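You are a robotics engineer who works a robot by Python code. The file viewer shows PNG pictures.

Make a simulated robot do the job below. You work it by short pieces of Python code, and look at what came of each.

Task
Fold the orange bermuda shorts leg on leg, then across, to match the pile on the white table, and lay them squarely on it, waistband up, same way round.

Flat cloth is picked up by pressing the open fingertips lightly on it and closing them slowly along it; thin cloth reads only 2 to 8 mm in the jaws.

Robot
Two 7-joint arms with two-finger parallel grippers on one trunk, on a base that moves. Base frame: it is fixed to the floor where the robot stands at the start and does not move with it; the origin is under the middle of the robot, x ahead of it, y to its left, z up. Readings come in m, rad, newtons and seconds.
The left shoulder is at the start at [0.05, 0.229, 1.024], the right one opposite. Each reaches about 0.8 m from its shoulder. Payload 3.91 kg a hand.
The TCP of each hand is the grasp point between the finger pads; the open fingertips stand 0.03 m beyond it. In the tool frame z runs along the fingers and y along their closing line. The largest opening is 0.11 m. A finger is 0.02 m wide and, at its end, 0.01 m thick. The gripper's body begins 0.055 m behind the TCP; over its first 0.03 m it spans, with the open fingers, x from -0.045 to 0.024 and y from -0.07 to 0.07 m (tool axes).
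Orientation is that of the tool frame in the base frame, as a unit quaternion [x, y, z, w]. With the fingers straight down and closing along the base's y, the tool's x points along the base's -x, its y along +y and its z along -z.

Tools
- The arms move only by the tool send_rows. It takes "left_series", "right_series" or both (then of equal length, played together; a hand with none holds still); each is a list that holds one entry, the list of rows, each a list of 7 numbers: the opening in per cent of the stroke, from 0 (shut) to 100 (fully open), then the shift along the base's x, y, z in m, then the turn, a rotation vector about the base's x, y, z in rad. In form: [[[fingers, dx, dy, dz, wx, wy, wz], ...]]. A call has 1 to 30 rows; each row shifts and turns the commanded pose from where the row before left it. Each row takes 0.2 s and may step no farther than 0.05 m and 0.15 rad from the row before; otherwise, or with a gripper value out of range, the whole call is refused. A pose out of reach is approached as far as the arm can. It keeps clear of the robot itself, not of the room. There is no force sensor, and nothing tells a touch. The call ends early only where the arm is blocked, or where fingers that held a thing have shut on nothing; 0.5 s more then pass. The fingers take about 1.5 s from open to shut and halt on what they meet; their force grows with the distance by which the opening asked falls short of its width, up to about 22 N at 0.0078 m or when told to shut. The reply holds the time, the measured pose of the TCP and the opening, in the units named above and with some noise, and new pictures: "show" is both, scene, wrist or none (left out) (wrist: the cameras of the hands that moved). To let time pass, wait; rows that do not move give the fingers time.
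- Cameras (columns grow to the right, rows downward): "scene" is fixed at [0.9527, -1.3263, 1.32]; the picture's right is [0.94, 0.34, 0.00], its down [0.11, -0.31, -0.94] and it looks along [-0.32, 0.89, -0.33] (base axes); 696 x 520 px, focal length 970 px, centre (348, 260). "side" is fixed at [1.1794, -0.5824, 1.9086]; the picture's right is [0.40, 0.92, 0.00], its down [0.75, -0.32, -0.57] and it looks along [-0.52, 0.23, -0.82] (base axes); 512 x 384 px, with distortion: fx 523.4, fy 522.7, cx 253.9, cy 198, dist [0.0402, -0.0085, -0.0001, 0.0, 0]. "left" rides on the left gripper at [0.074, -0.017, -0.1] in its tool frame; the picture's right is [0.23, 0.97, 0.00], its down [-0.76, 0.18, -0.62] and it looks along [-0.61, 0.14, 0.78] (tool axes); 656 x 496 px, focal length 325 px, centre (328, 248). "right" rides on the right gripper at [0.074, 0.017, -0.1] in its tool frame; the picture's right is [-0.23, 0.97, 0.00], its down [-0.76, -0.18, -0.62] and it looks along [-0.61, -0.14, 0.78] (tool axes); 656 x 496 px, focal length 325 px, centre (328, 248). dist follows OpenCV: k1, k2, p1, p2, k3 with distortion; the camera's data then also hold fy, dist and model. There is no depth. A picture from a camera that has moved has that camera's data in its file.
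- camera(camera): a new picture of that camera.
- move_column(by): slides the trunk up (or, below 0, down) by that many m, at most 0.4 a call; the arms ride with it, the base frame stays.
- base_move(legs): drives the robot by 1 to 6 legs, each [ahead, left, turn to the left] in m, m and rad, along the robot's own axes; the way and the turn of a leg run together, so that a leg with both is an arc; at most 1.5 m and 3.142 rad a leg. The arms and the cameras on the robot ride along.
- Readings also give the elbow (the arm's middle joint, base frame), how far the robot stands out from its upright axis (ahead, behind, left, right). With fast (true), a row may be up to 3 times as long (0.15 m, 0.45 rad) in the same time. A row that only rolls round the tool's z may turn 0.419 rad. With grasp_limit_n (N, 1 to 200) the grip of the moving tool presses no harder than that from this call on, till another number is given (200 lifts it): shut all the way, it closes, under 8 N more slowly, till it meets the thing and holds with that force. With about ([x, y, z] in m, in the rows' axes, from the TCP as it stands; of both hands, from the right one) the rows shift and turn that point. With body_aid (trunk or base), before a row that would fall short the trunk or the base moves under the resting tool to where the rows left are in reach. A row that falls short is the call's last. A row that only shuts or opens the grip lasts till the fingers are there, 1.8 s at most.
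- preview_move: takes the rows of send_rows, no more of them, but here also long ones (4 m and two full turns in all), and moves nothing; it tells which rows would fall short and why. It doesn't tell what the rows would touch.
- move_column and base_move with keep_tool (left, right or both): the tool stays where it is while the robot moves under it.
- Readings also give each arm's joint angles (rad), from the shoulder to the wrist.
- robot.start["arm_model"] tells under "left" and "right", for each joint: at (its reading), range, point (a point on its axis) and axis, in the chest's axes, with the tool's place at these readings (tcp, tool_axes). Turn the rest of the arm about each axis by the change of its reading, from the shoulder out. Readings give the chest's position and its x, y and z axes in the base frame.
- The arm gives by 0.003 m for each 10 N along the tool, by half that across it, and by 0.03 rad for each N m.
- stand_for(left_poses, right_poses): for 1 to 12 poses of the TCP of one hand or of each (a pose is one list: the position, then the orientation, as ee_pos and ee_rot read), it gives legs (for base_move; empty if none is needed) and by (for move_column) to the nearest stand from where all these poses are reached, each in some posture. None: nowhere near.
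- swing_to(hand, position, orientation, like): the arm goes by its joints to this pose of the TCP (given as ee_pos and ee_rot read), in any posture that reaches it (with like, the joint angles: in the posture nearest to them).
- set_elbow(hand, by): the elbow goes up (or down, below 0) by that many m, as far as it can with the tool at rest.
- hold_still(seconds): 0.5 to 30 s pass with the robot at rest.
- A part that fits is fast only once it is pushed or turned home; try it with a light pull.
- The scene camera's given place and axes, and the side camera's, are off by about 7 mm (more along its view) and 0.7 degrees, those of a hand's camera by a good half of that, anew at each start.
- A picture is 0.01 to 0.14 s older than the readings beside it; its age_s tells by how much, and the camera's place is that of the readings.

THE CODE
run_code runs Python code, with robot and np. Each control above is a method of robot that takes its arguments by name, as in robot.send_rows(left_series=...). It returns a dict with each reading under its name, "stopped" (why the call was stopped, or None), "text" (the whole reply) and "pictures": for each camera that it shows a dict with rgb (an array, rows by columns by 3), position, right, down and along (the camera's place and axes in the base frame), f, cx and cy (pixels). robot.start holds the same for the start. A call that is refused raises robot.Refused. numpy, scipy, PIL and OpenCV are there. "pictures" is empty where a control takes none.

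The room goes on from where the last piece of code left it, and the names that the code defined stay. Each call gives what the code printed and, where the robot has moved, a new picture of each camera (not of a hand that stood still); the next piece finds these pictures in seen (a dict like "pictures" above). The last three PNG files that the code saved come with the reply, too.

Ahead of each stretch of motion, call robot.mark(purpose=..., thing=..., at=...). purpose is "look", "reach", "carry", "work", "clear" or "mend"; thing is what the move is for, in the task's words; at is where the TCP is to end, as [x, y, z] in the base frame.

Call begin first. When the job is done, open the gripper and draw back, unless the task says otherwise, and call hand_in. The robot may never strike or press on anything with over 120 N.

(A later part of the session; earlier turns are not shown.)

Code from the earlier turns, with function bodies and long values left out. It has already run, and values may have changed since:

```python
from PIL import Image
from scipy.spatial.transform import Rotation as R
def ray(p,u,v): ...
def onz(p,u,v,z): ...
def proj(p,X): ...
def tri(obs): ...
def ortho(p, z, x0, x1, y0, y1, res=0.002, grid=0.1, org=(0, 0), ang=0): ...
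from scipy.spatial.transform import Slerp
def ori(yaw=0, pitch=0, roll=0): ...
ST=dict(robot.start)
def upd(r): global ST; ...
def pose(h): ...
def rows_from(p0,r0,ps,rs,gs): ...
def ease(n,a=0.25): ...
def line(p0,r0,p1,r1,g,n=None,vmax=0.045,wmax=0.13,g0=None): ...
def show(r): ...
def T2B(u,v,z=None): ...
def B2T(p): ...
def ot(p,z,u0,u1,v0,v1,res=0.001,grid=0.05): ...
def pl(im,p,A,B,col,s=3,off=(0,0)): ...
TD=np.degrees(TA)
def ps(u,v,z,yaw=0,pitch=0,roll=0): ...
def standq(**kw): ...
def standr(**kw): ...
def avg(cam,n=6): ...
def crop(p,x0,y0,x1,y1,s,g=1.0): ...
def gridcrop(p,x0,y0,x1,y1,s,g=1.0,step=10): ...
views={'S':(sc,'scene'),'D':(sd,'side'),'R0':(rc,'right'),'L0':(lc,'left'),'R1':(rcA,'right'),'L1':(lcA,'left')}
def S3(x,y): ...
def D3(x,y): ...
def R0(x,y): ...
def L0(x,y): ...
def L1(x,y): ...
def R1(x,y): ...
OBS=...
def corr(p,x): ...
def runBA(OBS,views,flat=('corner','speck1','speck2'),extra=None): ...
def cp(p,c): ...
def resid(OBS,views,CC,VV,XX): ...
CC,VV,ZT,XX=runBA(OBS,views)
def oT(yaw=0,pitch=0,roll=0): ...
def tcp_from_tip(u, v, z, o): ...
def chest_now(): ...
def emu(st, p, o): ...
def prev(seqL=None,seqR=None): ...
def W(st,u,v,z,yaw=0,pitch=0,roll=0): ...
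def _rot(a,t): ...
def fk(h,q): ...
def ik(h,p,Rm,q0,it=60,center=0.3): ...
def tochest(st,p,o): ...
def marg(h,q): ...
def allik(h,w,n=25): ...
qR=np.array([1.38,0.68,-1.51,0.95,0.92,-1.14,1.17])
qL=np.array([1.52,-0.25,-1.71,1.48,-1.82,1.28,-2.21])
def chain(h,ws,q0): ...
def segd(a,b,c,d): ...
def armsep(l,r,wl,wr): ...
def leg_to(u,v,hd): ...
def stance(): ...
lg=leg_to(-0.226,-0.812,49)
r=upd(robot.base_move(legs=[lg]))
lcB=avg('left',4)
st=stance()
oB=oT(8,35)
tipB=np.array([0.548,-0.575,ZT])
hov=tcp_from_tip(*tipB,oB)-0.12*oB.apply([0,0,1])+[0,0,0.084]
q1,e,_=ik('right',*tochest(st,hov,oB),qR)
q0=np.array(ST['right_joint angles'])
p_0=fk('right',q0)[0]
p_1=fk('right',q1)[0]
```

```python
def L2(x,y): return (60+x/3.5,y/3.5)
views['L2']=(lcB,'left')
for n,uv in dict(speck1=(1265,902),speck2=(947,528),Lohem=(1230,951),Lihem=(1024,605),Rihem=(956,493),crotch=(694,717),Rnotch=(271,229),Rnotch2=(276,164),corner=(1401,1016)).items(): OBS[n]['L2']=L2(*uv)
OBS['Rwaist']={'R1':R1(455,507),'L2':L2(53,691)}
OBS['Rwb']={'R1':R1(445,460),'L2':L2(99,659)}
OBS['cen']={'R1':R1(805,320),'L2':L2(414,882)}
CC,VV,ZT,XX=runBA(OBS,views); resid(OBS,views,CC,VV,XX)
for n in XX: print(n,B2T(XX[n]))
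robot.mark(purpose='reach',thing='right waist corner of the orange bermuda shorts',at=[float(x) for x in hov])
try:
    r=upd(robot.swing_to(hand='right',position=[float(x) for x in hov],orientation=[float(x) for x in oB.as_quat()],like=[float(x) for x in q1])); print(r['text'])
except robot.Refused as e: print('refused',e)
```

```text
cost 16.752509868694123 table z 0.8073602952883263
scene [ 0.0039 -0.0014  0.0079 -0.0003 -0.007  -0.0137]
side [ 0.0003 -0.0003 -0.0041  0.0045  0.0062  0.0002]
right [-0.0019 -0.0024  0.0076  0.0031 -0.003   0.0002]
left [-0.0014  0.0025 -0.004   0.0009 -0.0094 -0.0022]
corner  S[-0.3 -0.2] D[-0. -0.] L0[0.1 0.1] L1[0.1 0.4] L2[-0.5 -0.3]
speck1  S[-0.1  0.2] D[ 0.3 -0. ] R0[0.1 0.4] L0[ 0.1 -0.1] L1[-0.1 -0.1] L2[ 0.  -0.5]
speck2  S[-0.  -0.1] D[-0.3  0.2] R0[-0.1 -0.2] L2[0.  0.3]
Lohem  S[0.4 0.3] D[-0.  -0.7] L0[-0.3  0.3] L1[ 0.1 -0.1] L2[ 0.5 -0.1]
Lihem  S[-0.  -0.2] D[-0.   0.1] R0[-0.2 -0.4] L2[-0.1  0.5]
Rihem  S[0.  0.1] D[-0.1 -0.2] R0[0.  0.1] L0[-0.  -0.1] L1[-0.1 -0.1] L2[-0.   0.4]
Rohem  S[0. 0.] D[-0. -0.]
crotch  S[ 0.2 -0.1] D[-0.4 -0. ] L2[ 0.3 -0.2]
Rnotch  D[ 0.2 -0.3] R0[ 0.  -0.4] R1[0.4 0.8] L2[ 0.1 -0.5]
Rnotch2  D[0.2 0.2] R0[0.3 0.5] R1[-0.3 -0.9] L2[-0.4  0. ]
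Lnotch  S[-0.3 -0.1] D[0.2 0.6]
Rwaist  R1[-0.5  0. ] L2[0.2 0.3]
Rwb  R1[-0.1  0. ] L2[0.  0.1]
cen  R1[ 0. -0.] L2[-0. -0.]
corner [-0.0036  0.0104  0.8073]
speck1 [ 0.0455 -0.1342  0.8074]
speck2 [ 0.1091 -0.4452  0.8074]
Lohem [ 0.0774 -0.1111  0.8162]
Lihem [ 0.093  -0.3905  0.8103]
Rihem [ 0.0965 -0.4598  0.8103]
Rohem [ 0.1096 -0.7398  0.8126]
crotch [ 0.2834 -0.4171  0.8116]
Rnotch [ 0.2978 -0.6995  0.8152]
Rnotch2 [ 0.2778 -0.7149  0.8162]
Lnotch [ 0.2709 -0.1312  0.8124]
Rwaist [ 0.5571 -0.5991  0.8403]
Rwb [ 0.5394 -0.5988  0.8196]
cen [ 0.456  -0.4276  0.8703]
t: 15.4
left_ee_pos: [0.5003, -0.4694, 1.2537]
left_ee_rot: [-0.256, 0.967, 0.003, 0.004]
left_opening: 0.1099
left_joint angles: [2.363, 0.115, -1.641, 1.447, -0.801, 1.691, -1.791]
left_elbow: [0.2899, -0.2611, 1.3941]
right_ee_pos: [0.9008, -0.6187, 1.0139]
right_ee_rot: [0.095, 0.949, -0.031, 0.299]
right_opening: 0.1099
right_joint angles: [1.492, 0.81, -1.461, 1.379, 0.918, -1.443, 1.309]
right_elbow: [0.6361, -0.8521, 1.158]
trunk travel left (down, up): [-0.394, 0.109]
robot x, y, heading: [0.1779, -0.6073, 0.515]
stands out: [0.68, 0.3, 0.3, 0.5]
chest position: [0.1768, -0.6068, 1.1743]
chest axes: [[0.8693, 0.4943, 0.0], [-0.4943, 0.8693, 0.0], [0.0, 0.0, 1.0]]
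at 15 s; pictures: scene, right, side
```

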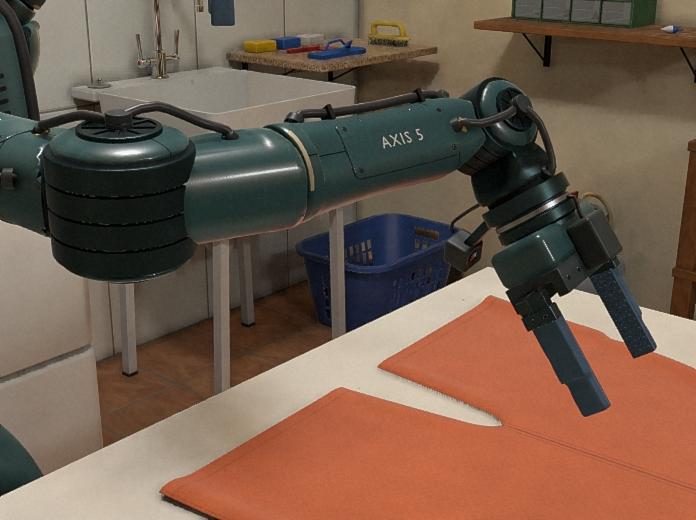

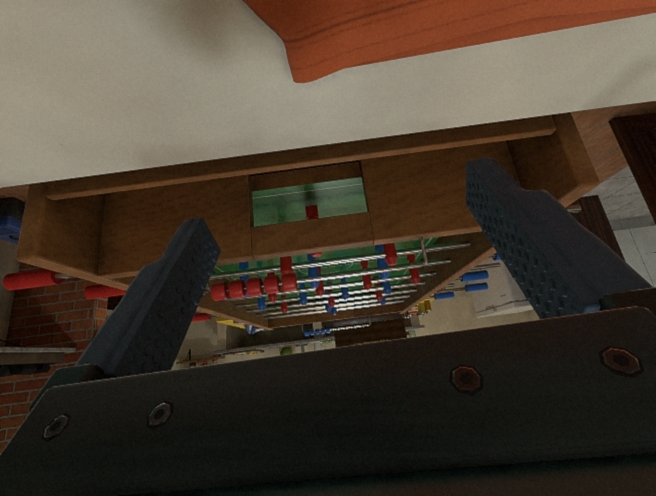

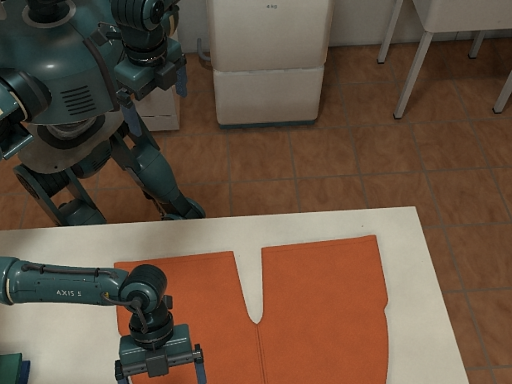

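```python
rcB=avg('right',3)
robot.mark(purpose='reach',thing='right hem corner of the orange bermuda shorts',at=[float(x) for x in T2B(0.135,-0.72,0.93)])
r=upd(robot.move_column(by=-0.075)); show(r)
oA=oT(8,15); tipA=np.array([0.155,-0.718,ZT])
hovA=tcp_from_tip(*tipA,oA)-0.09*oA.apply([0,0,1])
p0,r0=pose('left'); rowsL=line(p0,r0,hovA,oA,55,g0=100)
t=robot.preview_move(left_series=[rowsL])['text']; print(len(rowsL),t)
if 'would fall short' not in t:
    r=upd(robot.send_rows(left_series=[rowsL])); print(r['text'])
lcC=avg('left',3); rcC=avg('right',3)
Image.fromarray(np.vstack([crop(rcB,200,0,656,130,3,1.6),crop(rcC,200,0,656,200,3,1.6)])).save('c1.png')
Image.fromarray(crop(lcC,100,0,556,330,3,1)).save('c2.png')
```

```text
{'stopped': None, 't': 16.9, 'left_ee_pos': [0.5, -0.4698, 1.1797], 'left_ee_rot': [-0.256, 0.967, 0.003, 0.005], 'left_opening': 0.1099, 'right_ee_pos': [0.9006, -0.6191, 0.9403], 'right_ee_rot': [0.096, 0.949, -0.031, 0.299], 'right_opening': 0.1099, 'robot x, y, heading': [0.1779, -0.6073, 0.515], 'stands out': [0.68, 0.3, 0.3, 0.5], 'chest position': [0.177, -0.6069, 1.0989]}
9 every row is in reach
t: 19.2
left_ee_pos: [0.5363, -0.6345, 0.9218]
left_ee_rot: [0.098, 0.987, -0.012, 0.128]
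left_opening: 0.0598
left_joint angles: [2.042, -0.354, -1.854, 1.607, -1.367, 1.035, -1.941]
left_elbow: [0.3919, -0.3661, 1.222]
right_ee_pos: [0.9009, -0.6187, 0.9389]
right_ee_rot: [0.096, 0.949, -0.031, 0.299]
right_opening: 0.1099
right_joint angles: [1.494, 0.812, -1.461, 1.381, 0.922, -1.445, 1.307]
right_elbow: [0.6362, -0.8519, 1.083]
left joints allow a turn about the tool's z of: [1.047, -1.047]
trunk travel left (down, up): [-0.319, 0.184]
robot x, y, heading: [0.1779, -0.6073, 0.515]
stands out: [0.68, 0.3, 0.3, 0.5]
chest position: [0.1768, -0.6068, 1.0981]
chest axes: [[0.8693, 0.4944, 0.0], [-0.4944, 0.8693, 0.0], [0.0, 0.0, 1.0]]
at 19 s; pictures: scene, right, left, side, c1.png, c2.png
```

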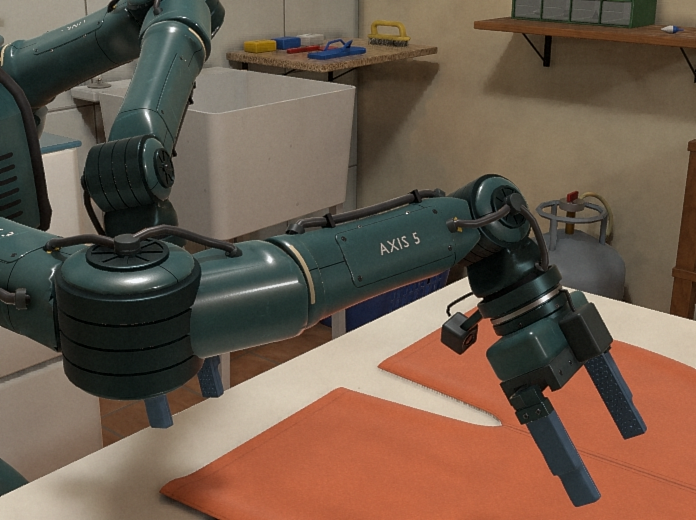

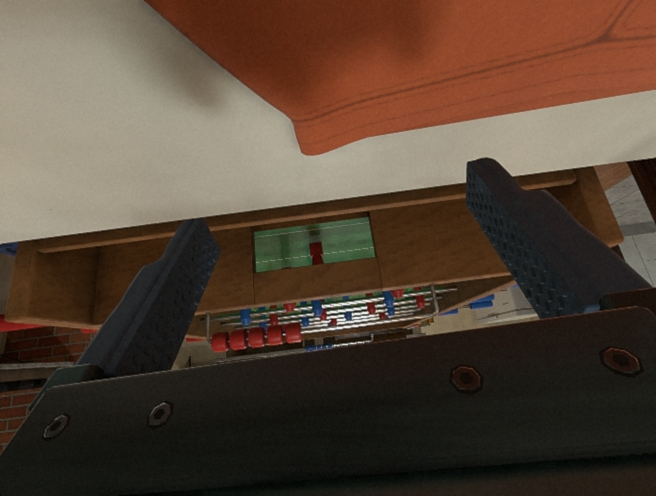

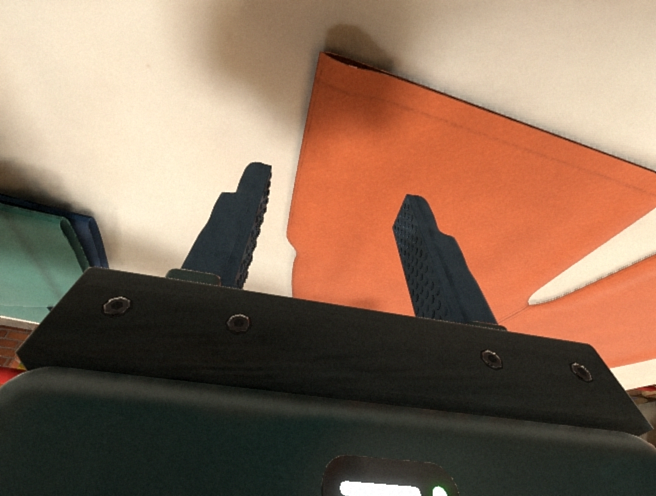

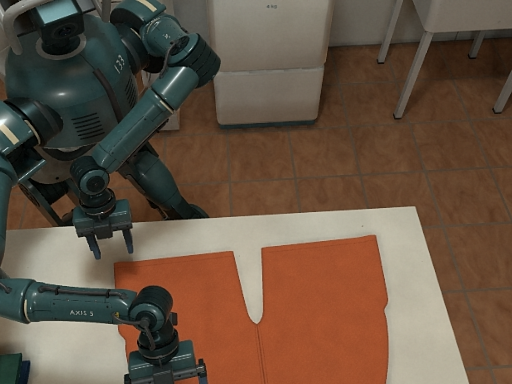

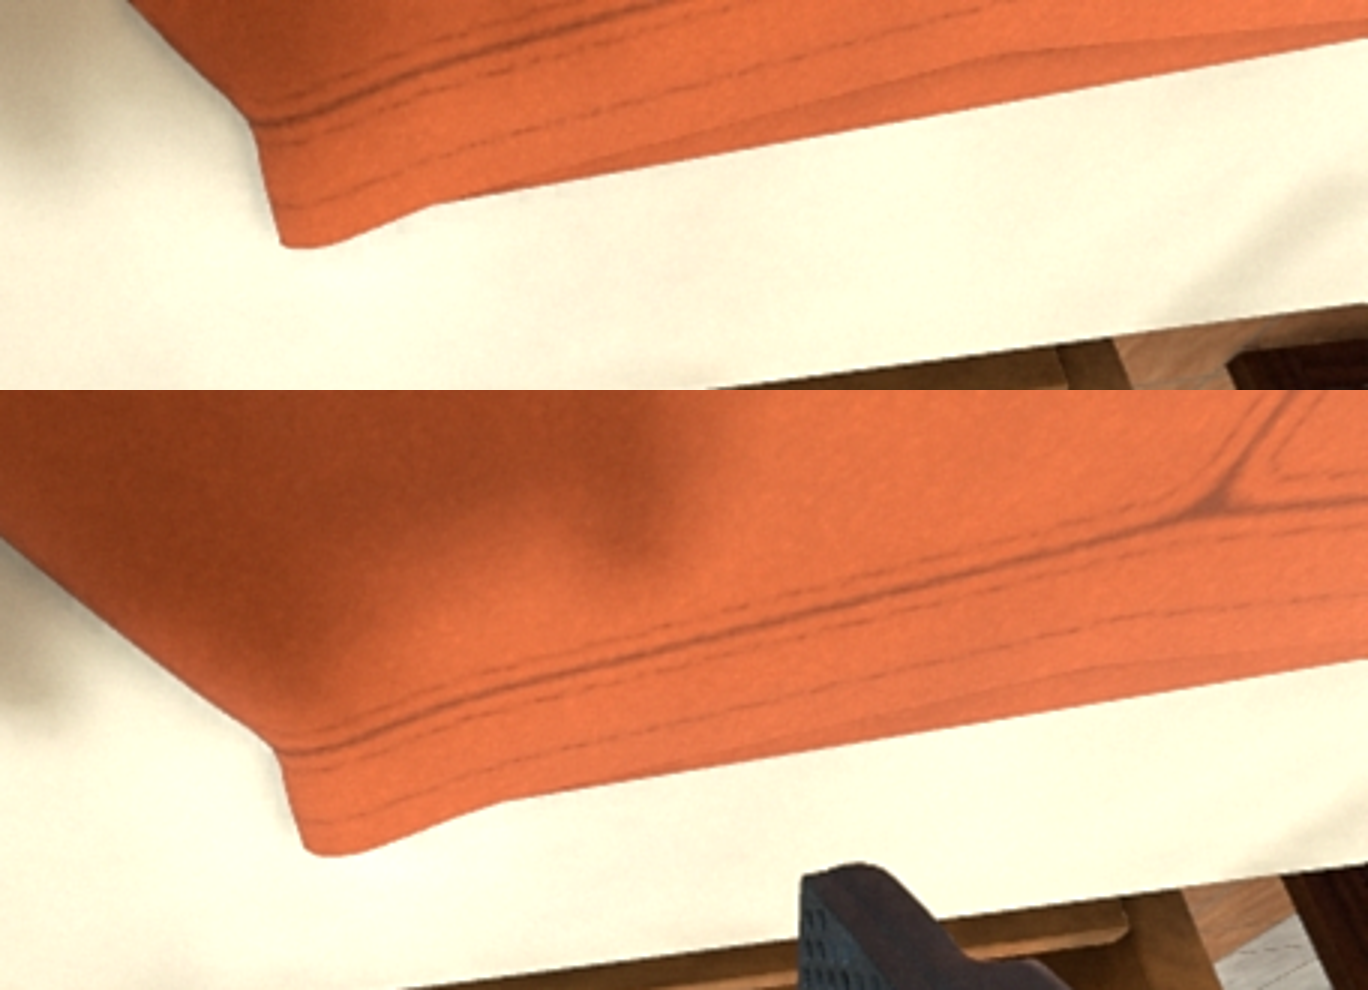

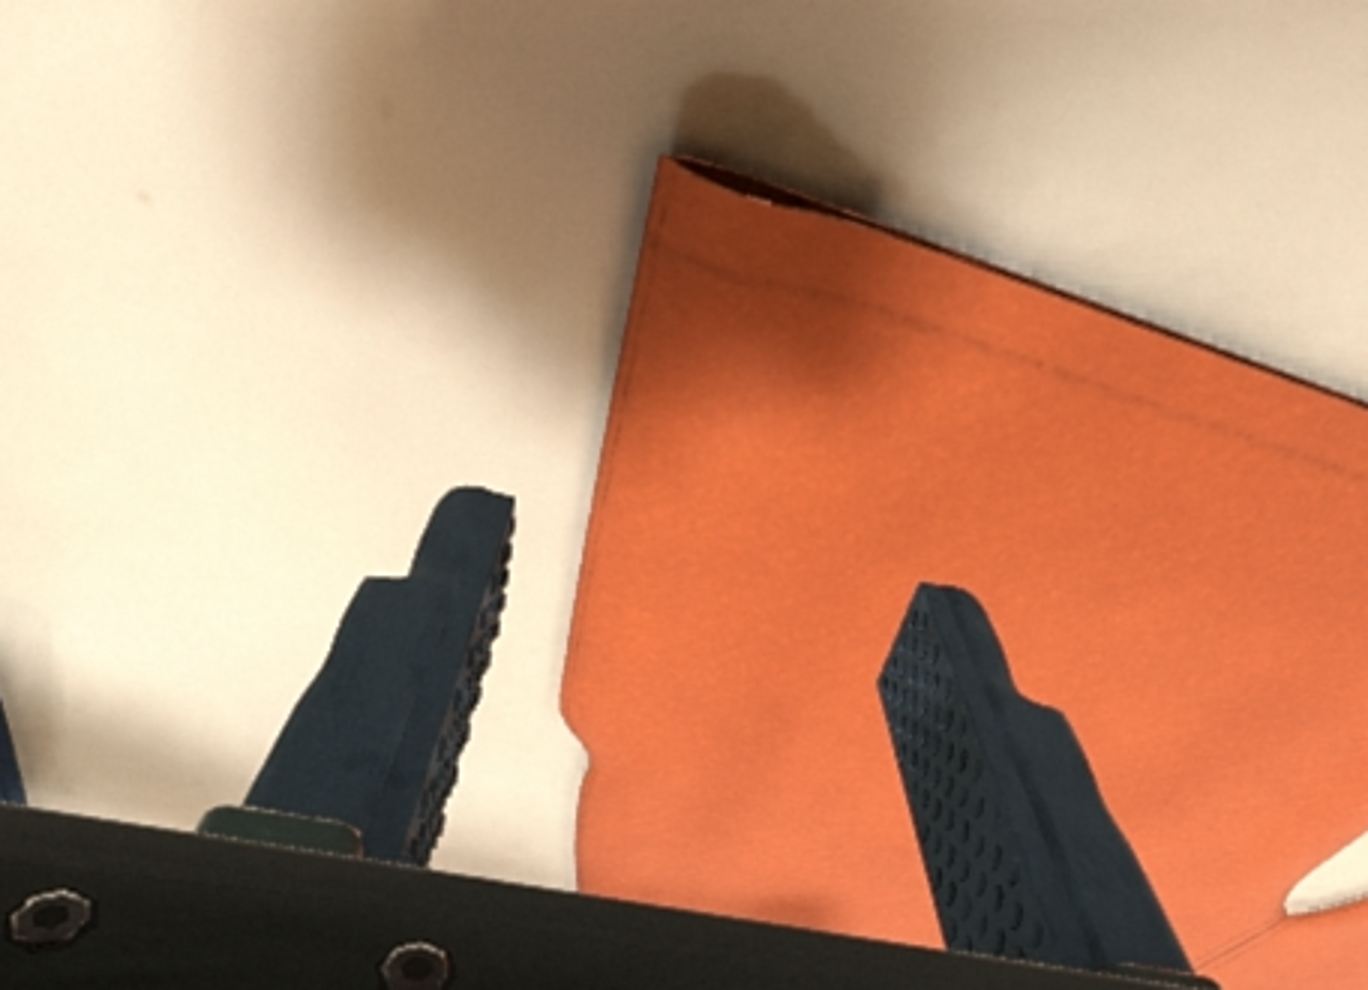

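```python
def R2(x,y): return (200+x/3,y/3)
def R3(x,y): return (200+x/3,(y-390)/3)
def L3(x,y): return (100+x/3,y/3)
views['R2']=(rcB,'right'); views['R3']=(rcC,'right'); views['L3']=(lcC,'left')
OBS['Rwaist'].update(R2=R2(282,244),R3=R3(305,849))
OBS['Rwb'].update(R2=R2(254,123),R3=R3(276,749))
OBS['cen'].update(R3=R3(1213,505))
OBS['Rohem']['L3']=L3(662,155); OBS['Rnotch']['L3']=L3(589,757); OBS['Rnotch2']['L3']=L3(562,711); OBS['crotch']['L3']=L3(1284,912)
CC,VV,ZT,XX=runBA(OBS,views); resid(OBS,views,CC,VV,XX); print(VV)
for n in XX: print(n,B2T(XX[n]))
def tips(h,op=None):
    p,o=pose(h); op=ST[h+'_opening'] if op is None else op
    return np.array([p+o.apply([sx*0.01,sy*op/2,0.03]) for sy in(-1,1) for sx in (1,-1)])
for h,p in(('left',lcC),('right',rcC)):
    print(h,proj(p,tips(h))[0].round(1).tolist(),proj(cp(p,h),tips(h))[0].round(1).tolist())
print(L3(514,497),L3(921,583),L3(877,682),R3(803,876))
Image.fromarray(np.vstack([ot(cp(lcC,'left'),ZT+0.006,0.05,0.35,-0.95,-0.4,0.0005,0.05),ot(cp(rcC,'right'),ZT+0.008,0.42,0.72,-0.85,-0.3,0.0005,0.05)])).save('c1.png')
Image.fromarray(crop(lcC,0,170,140,340,7,1.5)).save('c2.png')
```

```text
cost 23.018583647572473 table z 0.8051768791435558
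scene [ 0.0021  0.0004  0.0076 -0.0003 -0.006  -0.013 ]
side [ 0.0002 -0.0007 -0.0066  0.0039  0.0058  0.0004]
right [-0.0009 -0.0035  0.0069  0.0068 -0.0047  0.0023]
left [-0.0002  0.0025 -0.0041  0.0019 -0.011  -0.    ]
corner  S[-0.2 -0.3] D[-0.   0.1] L0[ 0.1 -0. ] L1[0.1 0.3] L2[-0.4 -0.3]
speck1  S[0.  0.1] D[0.3 0. ] R0[0.1 0.4] L0[ 0.1 -0.2] L1[-0.1 -0.1] L2[ 0.  -0.5]
speck2  S[-0.2  0. ] D[-0.2  0.1] R0[ 0. -0.] L2[0.  0.5]
Lohem  S[0.5 0.2] D[-0.1 -0.7] L0[-0.3  0.2] L1[ 0.1 -0.2] L2[ 0.5 -0.2]
Lihem  S[-0.1 -0.1] D[0.1 0. ] R0[-0.2 -0.3] L2[-0.2  0.6]
Rihem  S[-0.2  0.3] D[ 0.  -0.3] R0[0.  0.2] L0[ 0. -0.] L1[-0.  -0.1] L2[-0.1  0.5]
Rohem  S[ 0.2 -0.1] D[ 0.1 -0. ] L3[-0.1 -0.1]
crotch  S[ 0.3 -0.1] D[-0.4 -0.2] L2[0.4 0. ] L3[-0.1 -0. ]
Rnotch  D[-0.1 -0.1] R0[-0.2 -0.5] R1[0.4 1.1] L2[-0.  -0.7] L3[0.5 0. ]
Rnotch2  D[0.1 0.4] R0[0.3 0. ] R1[-0.3 -0.9] L2[-0.2 -0.1] L3[-0.1  0.4]
Lnotch  S[-0.2 -0.1] D[0.1 0.5]
Rwaist  R1[-0.5 -0. ] L2[0.1 0.2] R2[ 0.2 -0. ] R3[-0.1  0. ]
Rwb  R1[-0.1  0. ] L2[ 0.3 -0.4] R2[-0.1  0.1] R3[0.2 0.1]
cen  R1[-0.  -0.1] L2[-0.7  0.6] R3[-0.  -0.1]
{'R0': array([ 0.0001, -0.0001, -0.0011]), 'L0': array([-0.0002,  0.0001,  0.0001]), 'R1': array([-0.0012, -0.0059, -0.0006]), 'L1': array([-0.0009,  0.0002, -0.0002]), 'L2': array([ 0.0002, -0.0006,  0.0002]), 'R2': array([0.0004, 0.0005, 0.0002]), 'R3': array([-0.0002,  0.0022, -0.0001]), 'L3': array([0.0017, 0.    , 0.0019])}
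corner [-0.0039  0.011   0.8051]
speck1 [ 0.0451 -0.1339  0.8053]
speck2 [ 0.1084 -0.4458  0.8052]
Lohem [ 0.0772 -0.1109  0.8141]
Lihem [ 0.0924 -0.3909  0.8081]
Rihem [ 0.0957 -0.4605  0.808 ]
Rohem [ 0.1098 -0.7412  0.8114]
crotch [ 0.2831 -0.4179  0.8096]
Rnotch [ 0.2977 -0.7022  0.8114]
Rnotch2 [ 0.2775 -0.7174  0.8119]
Lnotch [ 0.2705 -0.1308  0.8098]
Rwaist [ 0.5867 -0.5995  0.8108]
Rwb [ 0.5484 -0.6008  0.8074]
cen [ 0.5062 -0.406   0.8176]
left [[265.3, 165.3], [260.6, 205.0], [398.1, 193.4], [383.6, 228.8]] [[271.3, 162.9], [266.6, 201.6], [400.5, 190.1], [386.3, 224.9]]
right [[207.7, 206.0], [225.7, 239.5], [450.7, 154.4], [450.6, 195.6]] [[205.7, 214.5], [224.7, 248.9], [460.9, 160.1], [460.3, 203.0]]
(271.33333333333337, 165.66666666666666) (407.0, 194.33333333333334) (392.3333333333333, 227.33333333333334) (467.6666666666667, 162.0)
at 19 s; pictures: c1.png, c2.png
```

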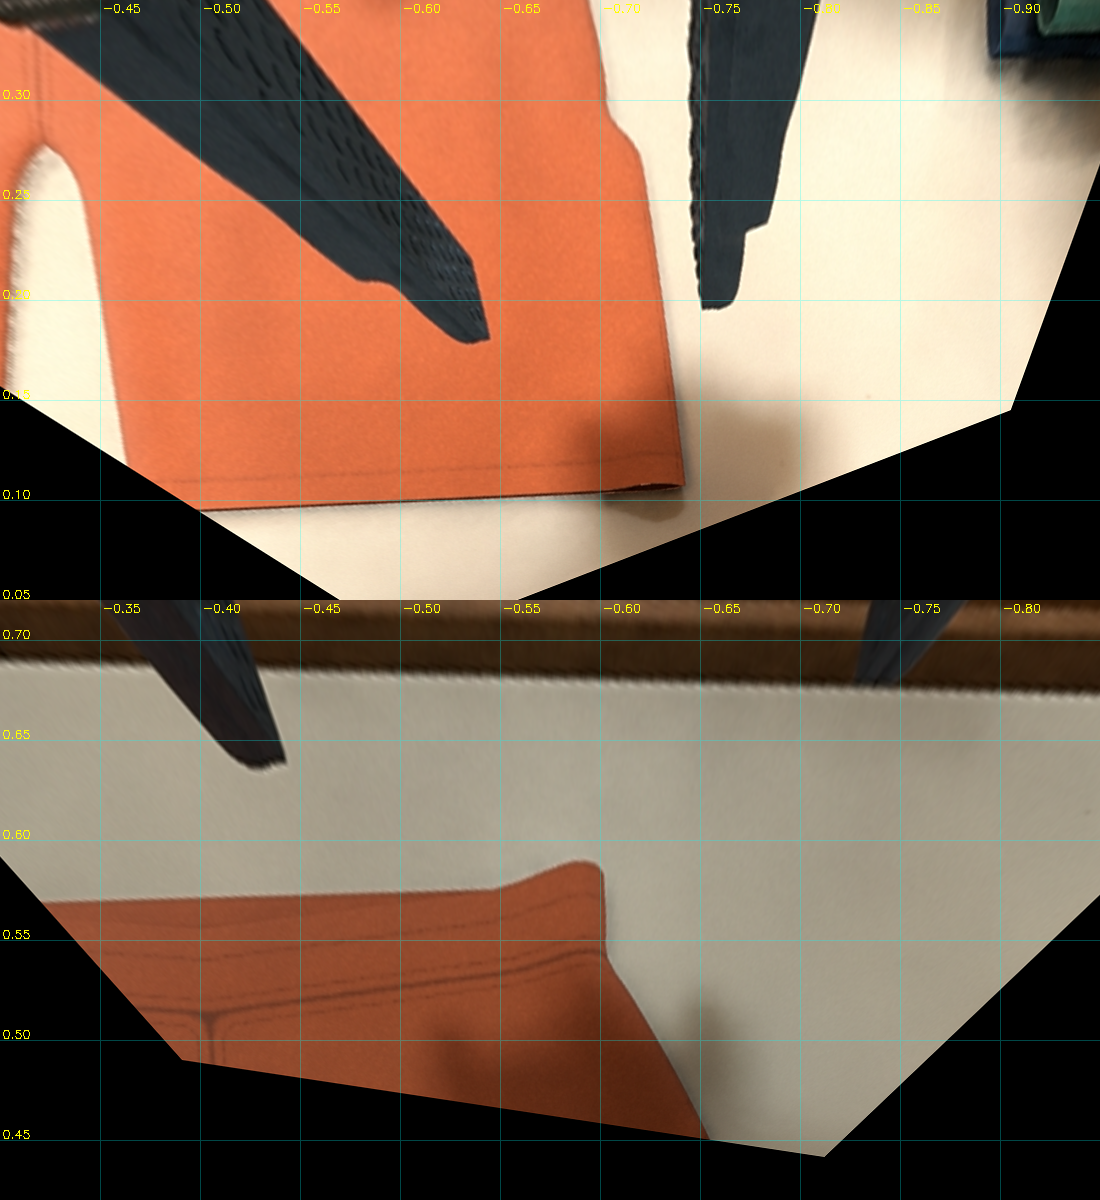

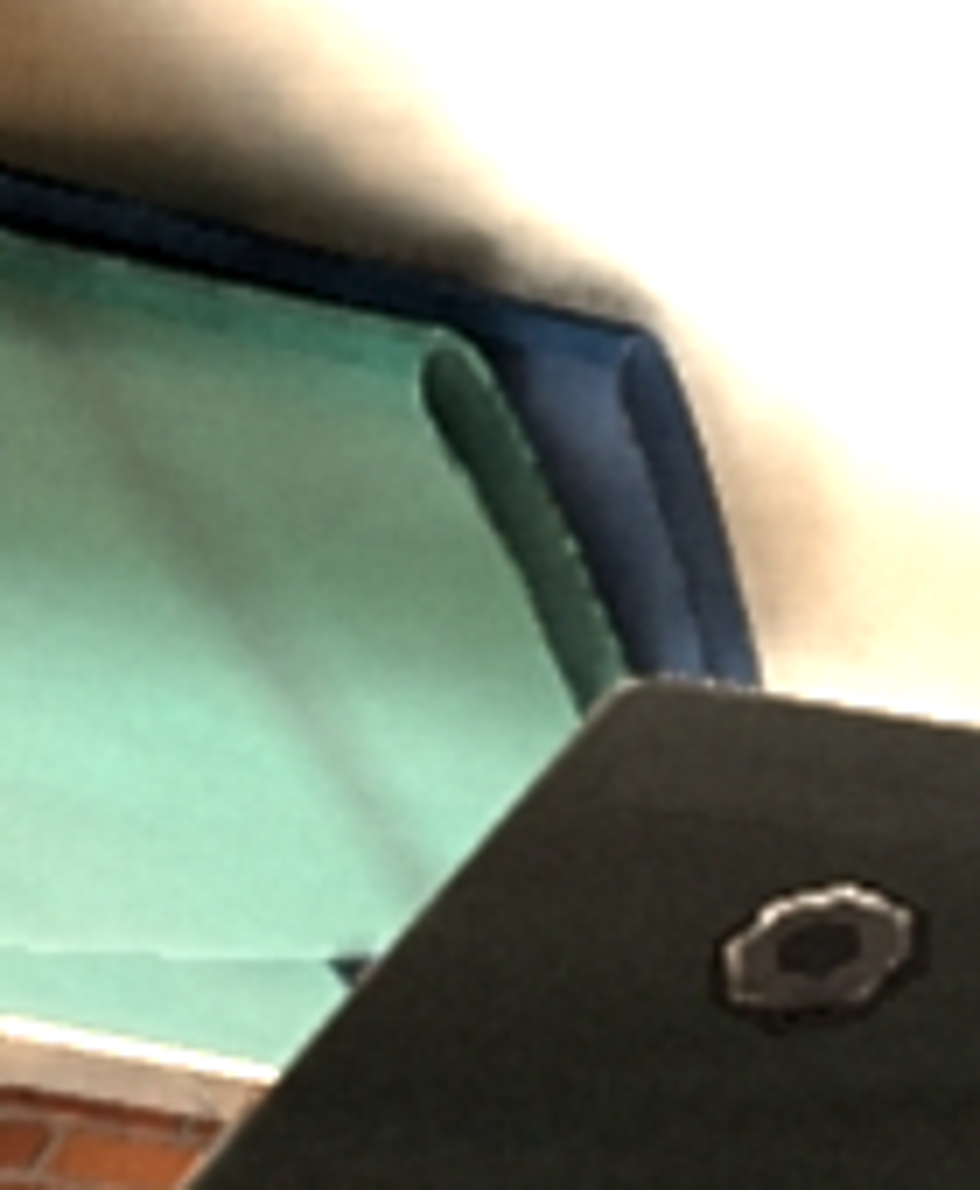

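```python
ZT=0.805
CMD={h:pose(h) for h in('left','right')}
GR={'left':55,'right':100}
def tipz(o,z): # tip-centre height at which the lowest fingertip edge is at z
    return z+0.01*abs(o.apply([1,0,0])[2])
def G(u,v,z,o): return tcp_from_tip(u,v,tipz(o,z),o)
def tipT(h):
    p,o=pose(h); t=B2T(p+o.apply([0,0,0.03])); t[2]-=0.01*abs(o.apply([1,0,0])[2]); return t
def play(L=None,Rr=None,show_=None,check=True,**kw):
    # L, Rr: lists of (pos, rot, grip)
    ser={}
    for h,sq in(('left',L),('right',Rr)):
        if sq is None: continue
        ser[h+'_series']=[rows_from(*CMD[h],[s[0] for s in sq],[s[1] for s in sq],[s[2] for s in sq])]
    if check:
        t=robot.preview_move(**ser)['text']
        if 'would fall short' in t: print('PREVIEW:',t); return None
    if show_: kw['show']=show_
    r=upd(robot.send_rows(**ser,**kw))
    for h,sq in(('left',L),('right',Rr)):
        if sq is None: continue
        CMD[h]=(np.array(sq[-1][0]),sq[-1][1]); GR[h]=sq[-1][2]
        p,o=pose(h); e=p-CMD[h][0]
        print(h,'tip',tipT(h),'err mm',(e*1000).round(1),'rot err',round((o*CMD[h][1].inv()).magnitude(),3),'open',ST[h+'_opening'],'q',ST[h+'_joint angles'])
    print('t',r['t'],'stopped',r['stopped'])
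    if r['stopped']: print(r['text'])
    return r
def seg(a,b,n,e=True):
    s=ease(n) if e else np.arange(1,n+1)/n
    sl=Slerp([0,1],R.concatenate([a[1],b[1]]))
    return [(np.array(a[0])+(np.array(b[0])-a[0])*x,sl(min(1,x)),a[2]+(b[2]-a[2])*x) for x in s]
def cur(h): return (CMD[h][0],CMD[h][1],GR[h])
oA=oT(8,15); oB=oT(5,35)
gA=(G(0.145,-0.724,ZT+0.003,oA),oA,55); gB=(G(0.560,-0.588,ZT+0.003,oB),oB,55)
def soft(a,b,n):
    s=1-(1-np.arange(1,n+1)/n)**1.8; sl=Slerp([0,1],R.concatenate([a[1],b[1]]))
    return [(np.array(a[0])+(np.array(b[0])-a[0])*x,sl(min(1,x)),a[2]+(b[2]-a[2])*min(1,x*1.15)) for x in s]
robot.mark(purpose='reach',thing='right edge of the orange bermuda shorts (hem and waist corners)',at=[float(x) for x in gA[0]])
r=play(soft(cur('left'),gA,7),soft(cur('right'),gB,7))
def wr(name='w.png',s=3,box=(180,90,500,330),g=(1.0,1.6)):
    global lcX,rcX
    lcX=avg('left',2); rcX=avg('right',2)
    Image.fromarray(np.vstack([crop(lcX,*box,s,g[0]),crop(rcX,*box,s,g[1])])).save(name)
wr()
```

```text
left tip [ 0.1452 -0.7237  0.8086] err mm [0.4 0.1 0.6] rot err 0.004 open 0.0598 q [1.695, -0.389, -1.892, 1.51, -1.686, 1.117, -1.899]
right tip [ 0.5599 -0.5885  0.809 ] err mm [-0.4 -0.7  1. ] rot err 0.011 open 0.0607 q [1.344, 0.663, -1.482, 0.892, 0.901, -1.115, 1.166]
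t 21.0 stopped None
at 21 s; pictures: scene, right, left, side, w.png
```

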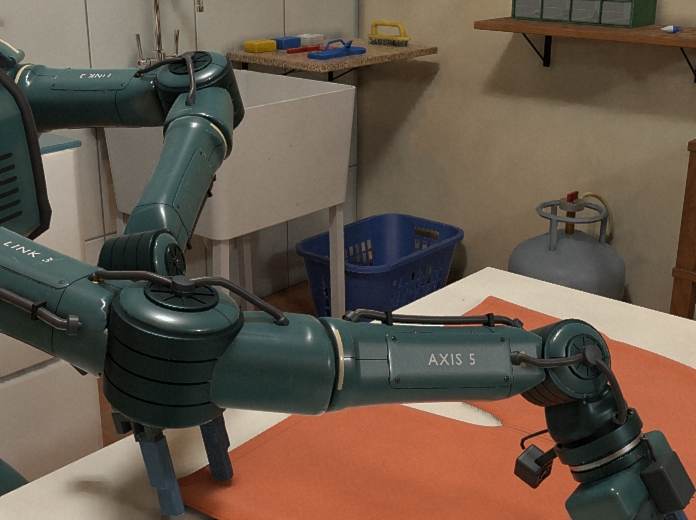

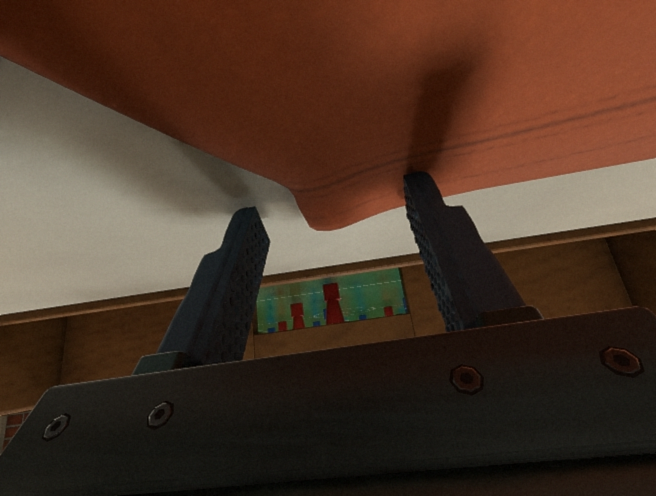

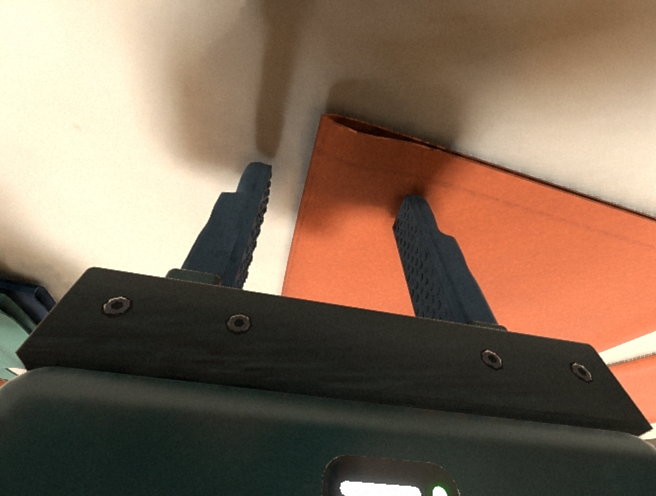

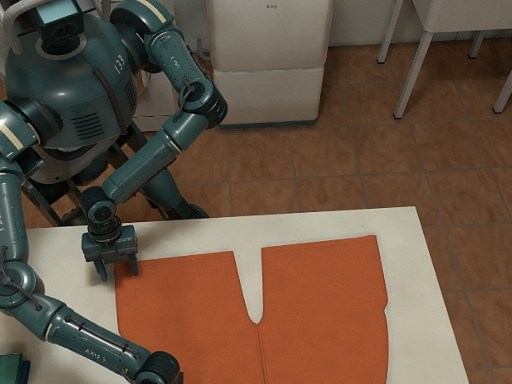

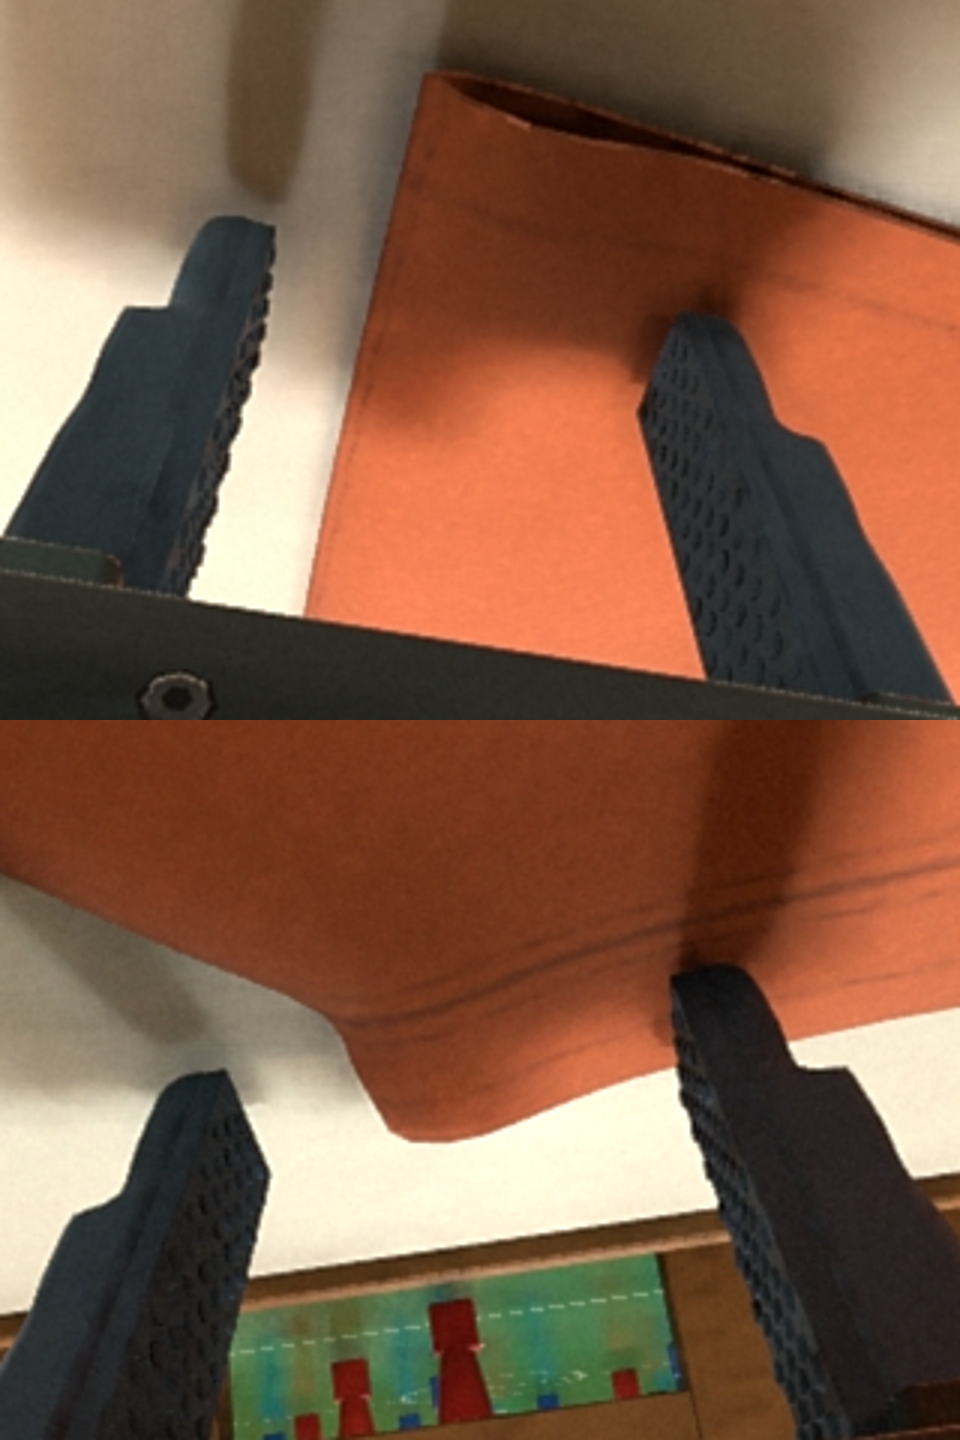

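```python
def sh(a,du=0,dv=0,dz=0,g=None):
    d=T2B(du,dv)-T2B(0,0)
    return (np.array(a[0])+[d[0],d[1],dz],a[1],a[2] if g is None else g)
r=play(seg(cur('left'),sh(cur('left'),dz=-0.004),2),seg(cur('right'),sh(cur('right'),dz=-0.0045),2))
wr()
```

```text
left tip [ 0.145  -0.7236  0.8059] err mm [0.2 0.3 1.9] rot err 0.003 open 0.0598 q [1.621, -0.372, -1.861, 1.506, -1.758, 1.169, -1.906]
right tip [ 0.56   -0.588   0.8082] err mm [-0.2 -0.4  4.7] rot err 0.015 open 0.0605 q [1.335, 0.661, -1.482, 0.888, 0.897, -1.103, 1.173]
t 21.9 stopped None
at 22 s; pictures: scene, side, w.png
```

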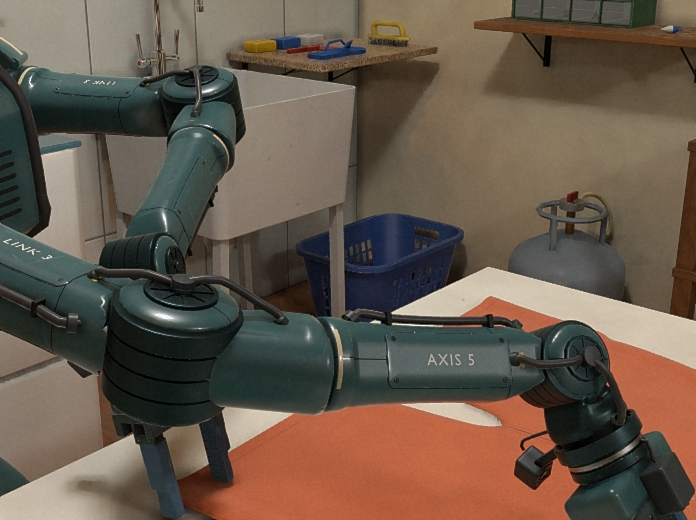

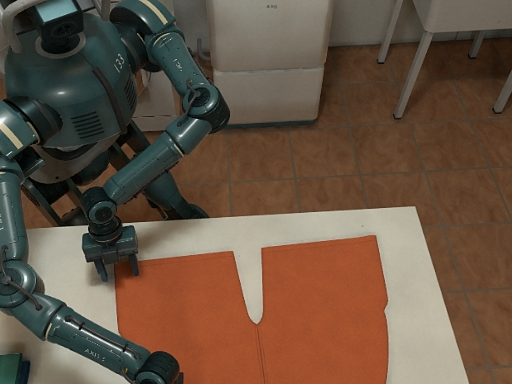

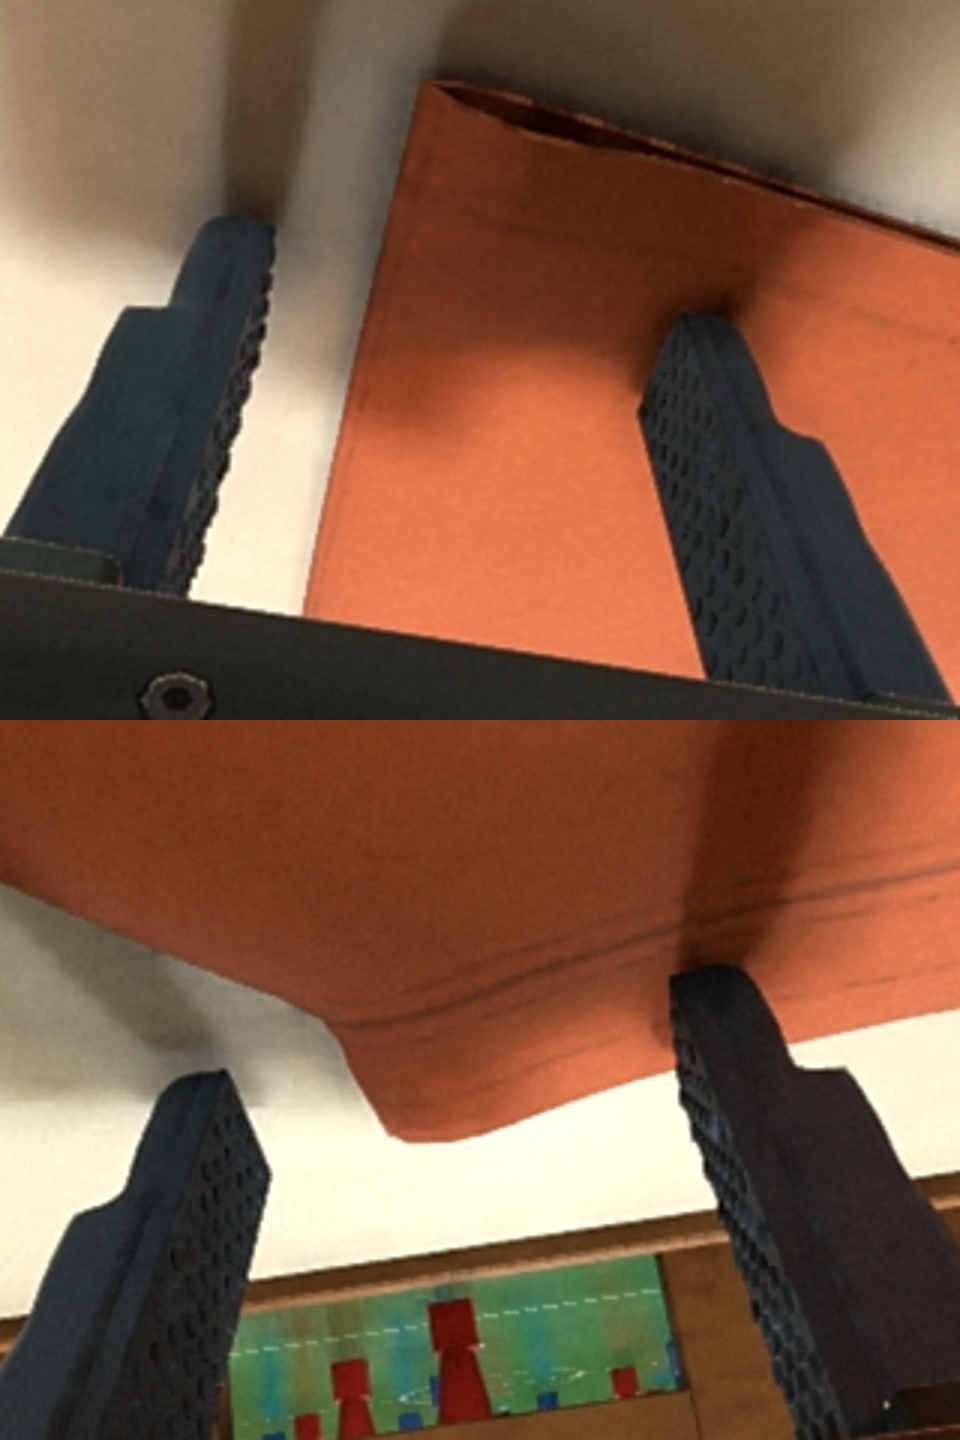

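```python
robot.mark(purpose='work',thing='pinch the right edge of the orange bermuda shorts',at=[float(x) for x in T2B(0.142,-0.702,0.835)])
def closeseq(h,shift,n=8,dz=0.0,gend=6):
    a=cur(h); b=(a[0]+np.array(shift)+[0,0,dz],a[1],gend)
    s=seg(a,b,n,False); return s+[(b[0],b[1],0)]*2
yL=oA.apply([0,1,0]); yR=oB.apply([0,1,0]); print(yL,yR)
r=play(closeseq('left',yL*0.022),closeseq('right',yR*0.022,dz=0.001))
wr()
```

```text
[0.1959 0.9806 0.    ] [0.247 0.969 0.   ]
left tip [ 0.1419 -0.7026  0.8057] err mm [-0.4 -0.3  1.7] rot err 0.007 open 0.0067 q [1.63, -0.309, -1.869, 1.55, -1.768, 1.15, -1.92]
right tip [ 0.5578 -0.5666  0.8081] err mm [-0.4 -0.5  3.6] rot err 0.006 open 0.0076 q [1.344, 0.569, -1.471, 0.768, 0.901, -1.101, 1.14]
t 29.1 stopped None
at 29 s; pictures: scene, right, left, side, w.png
```

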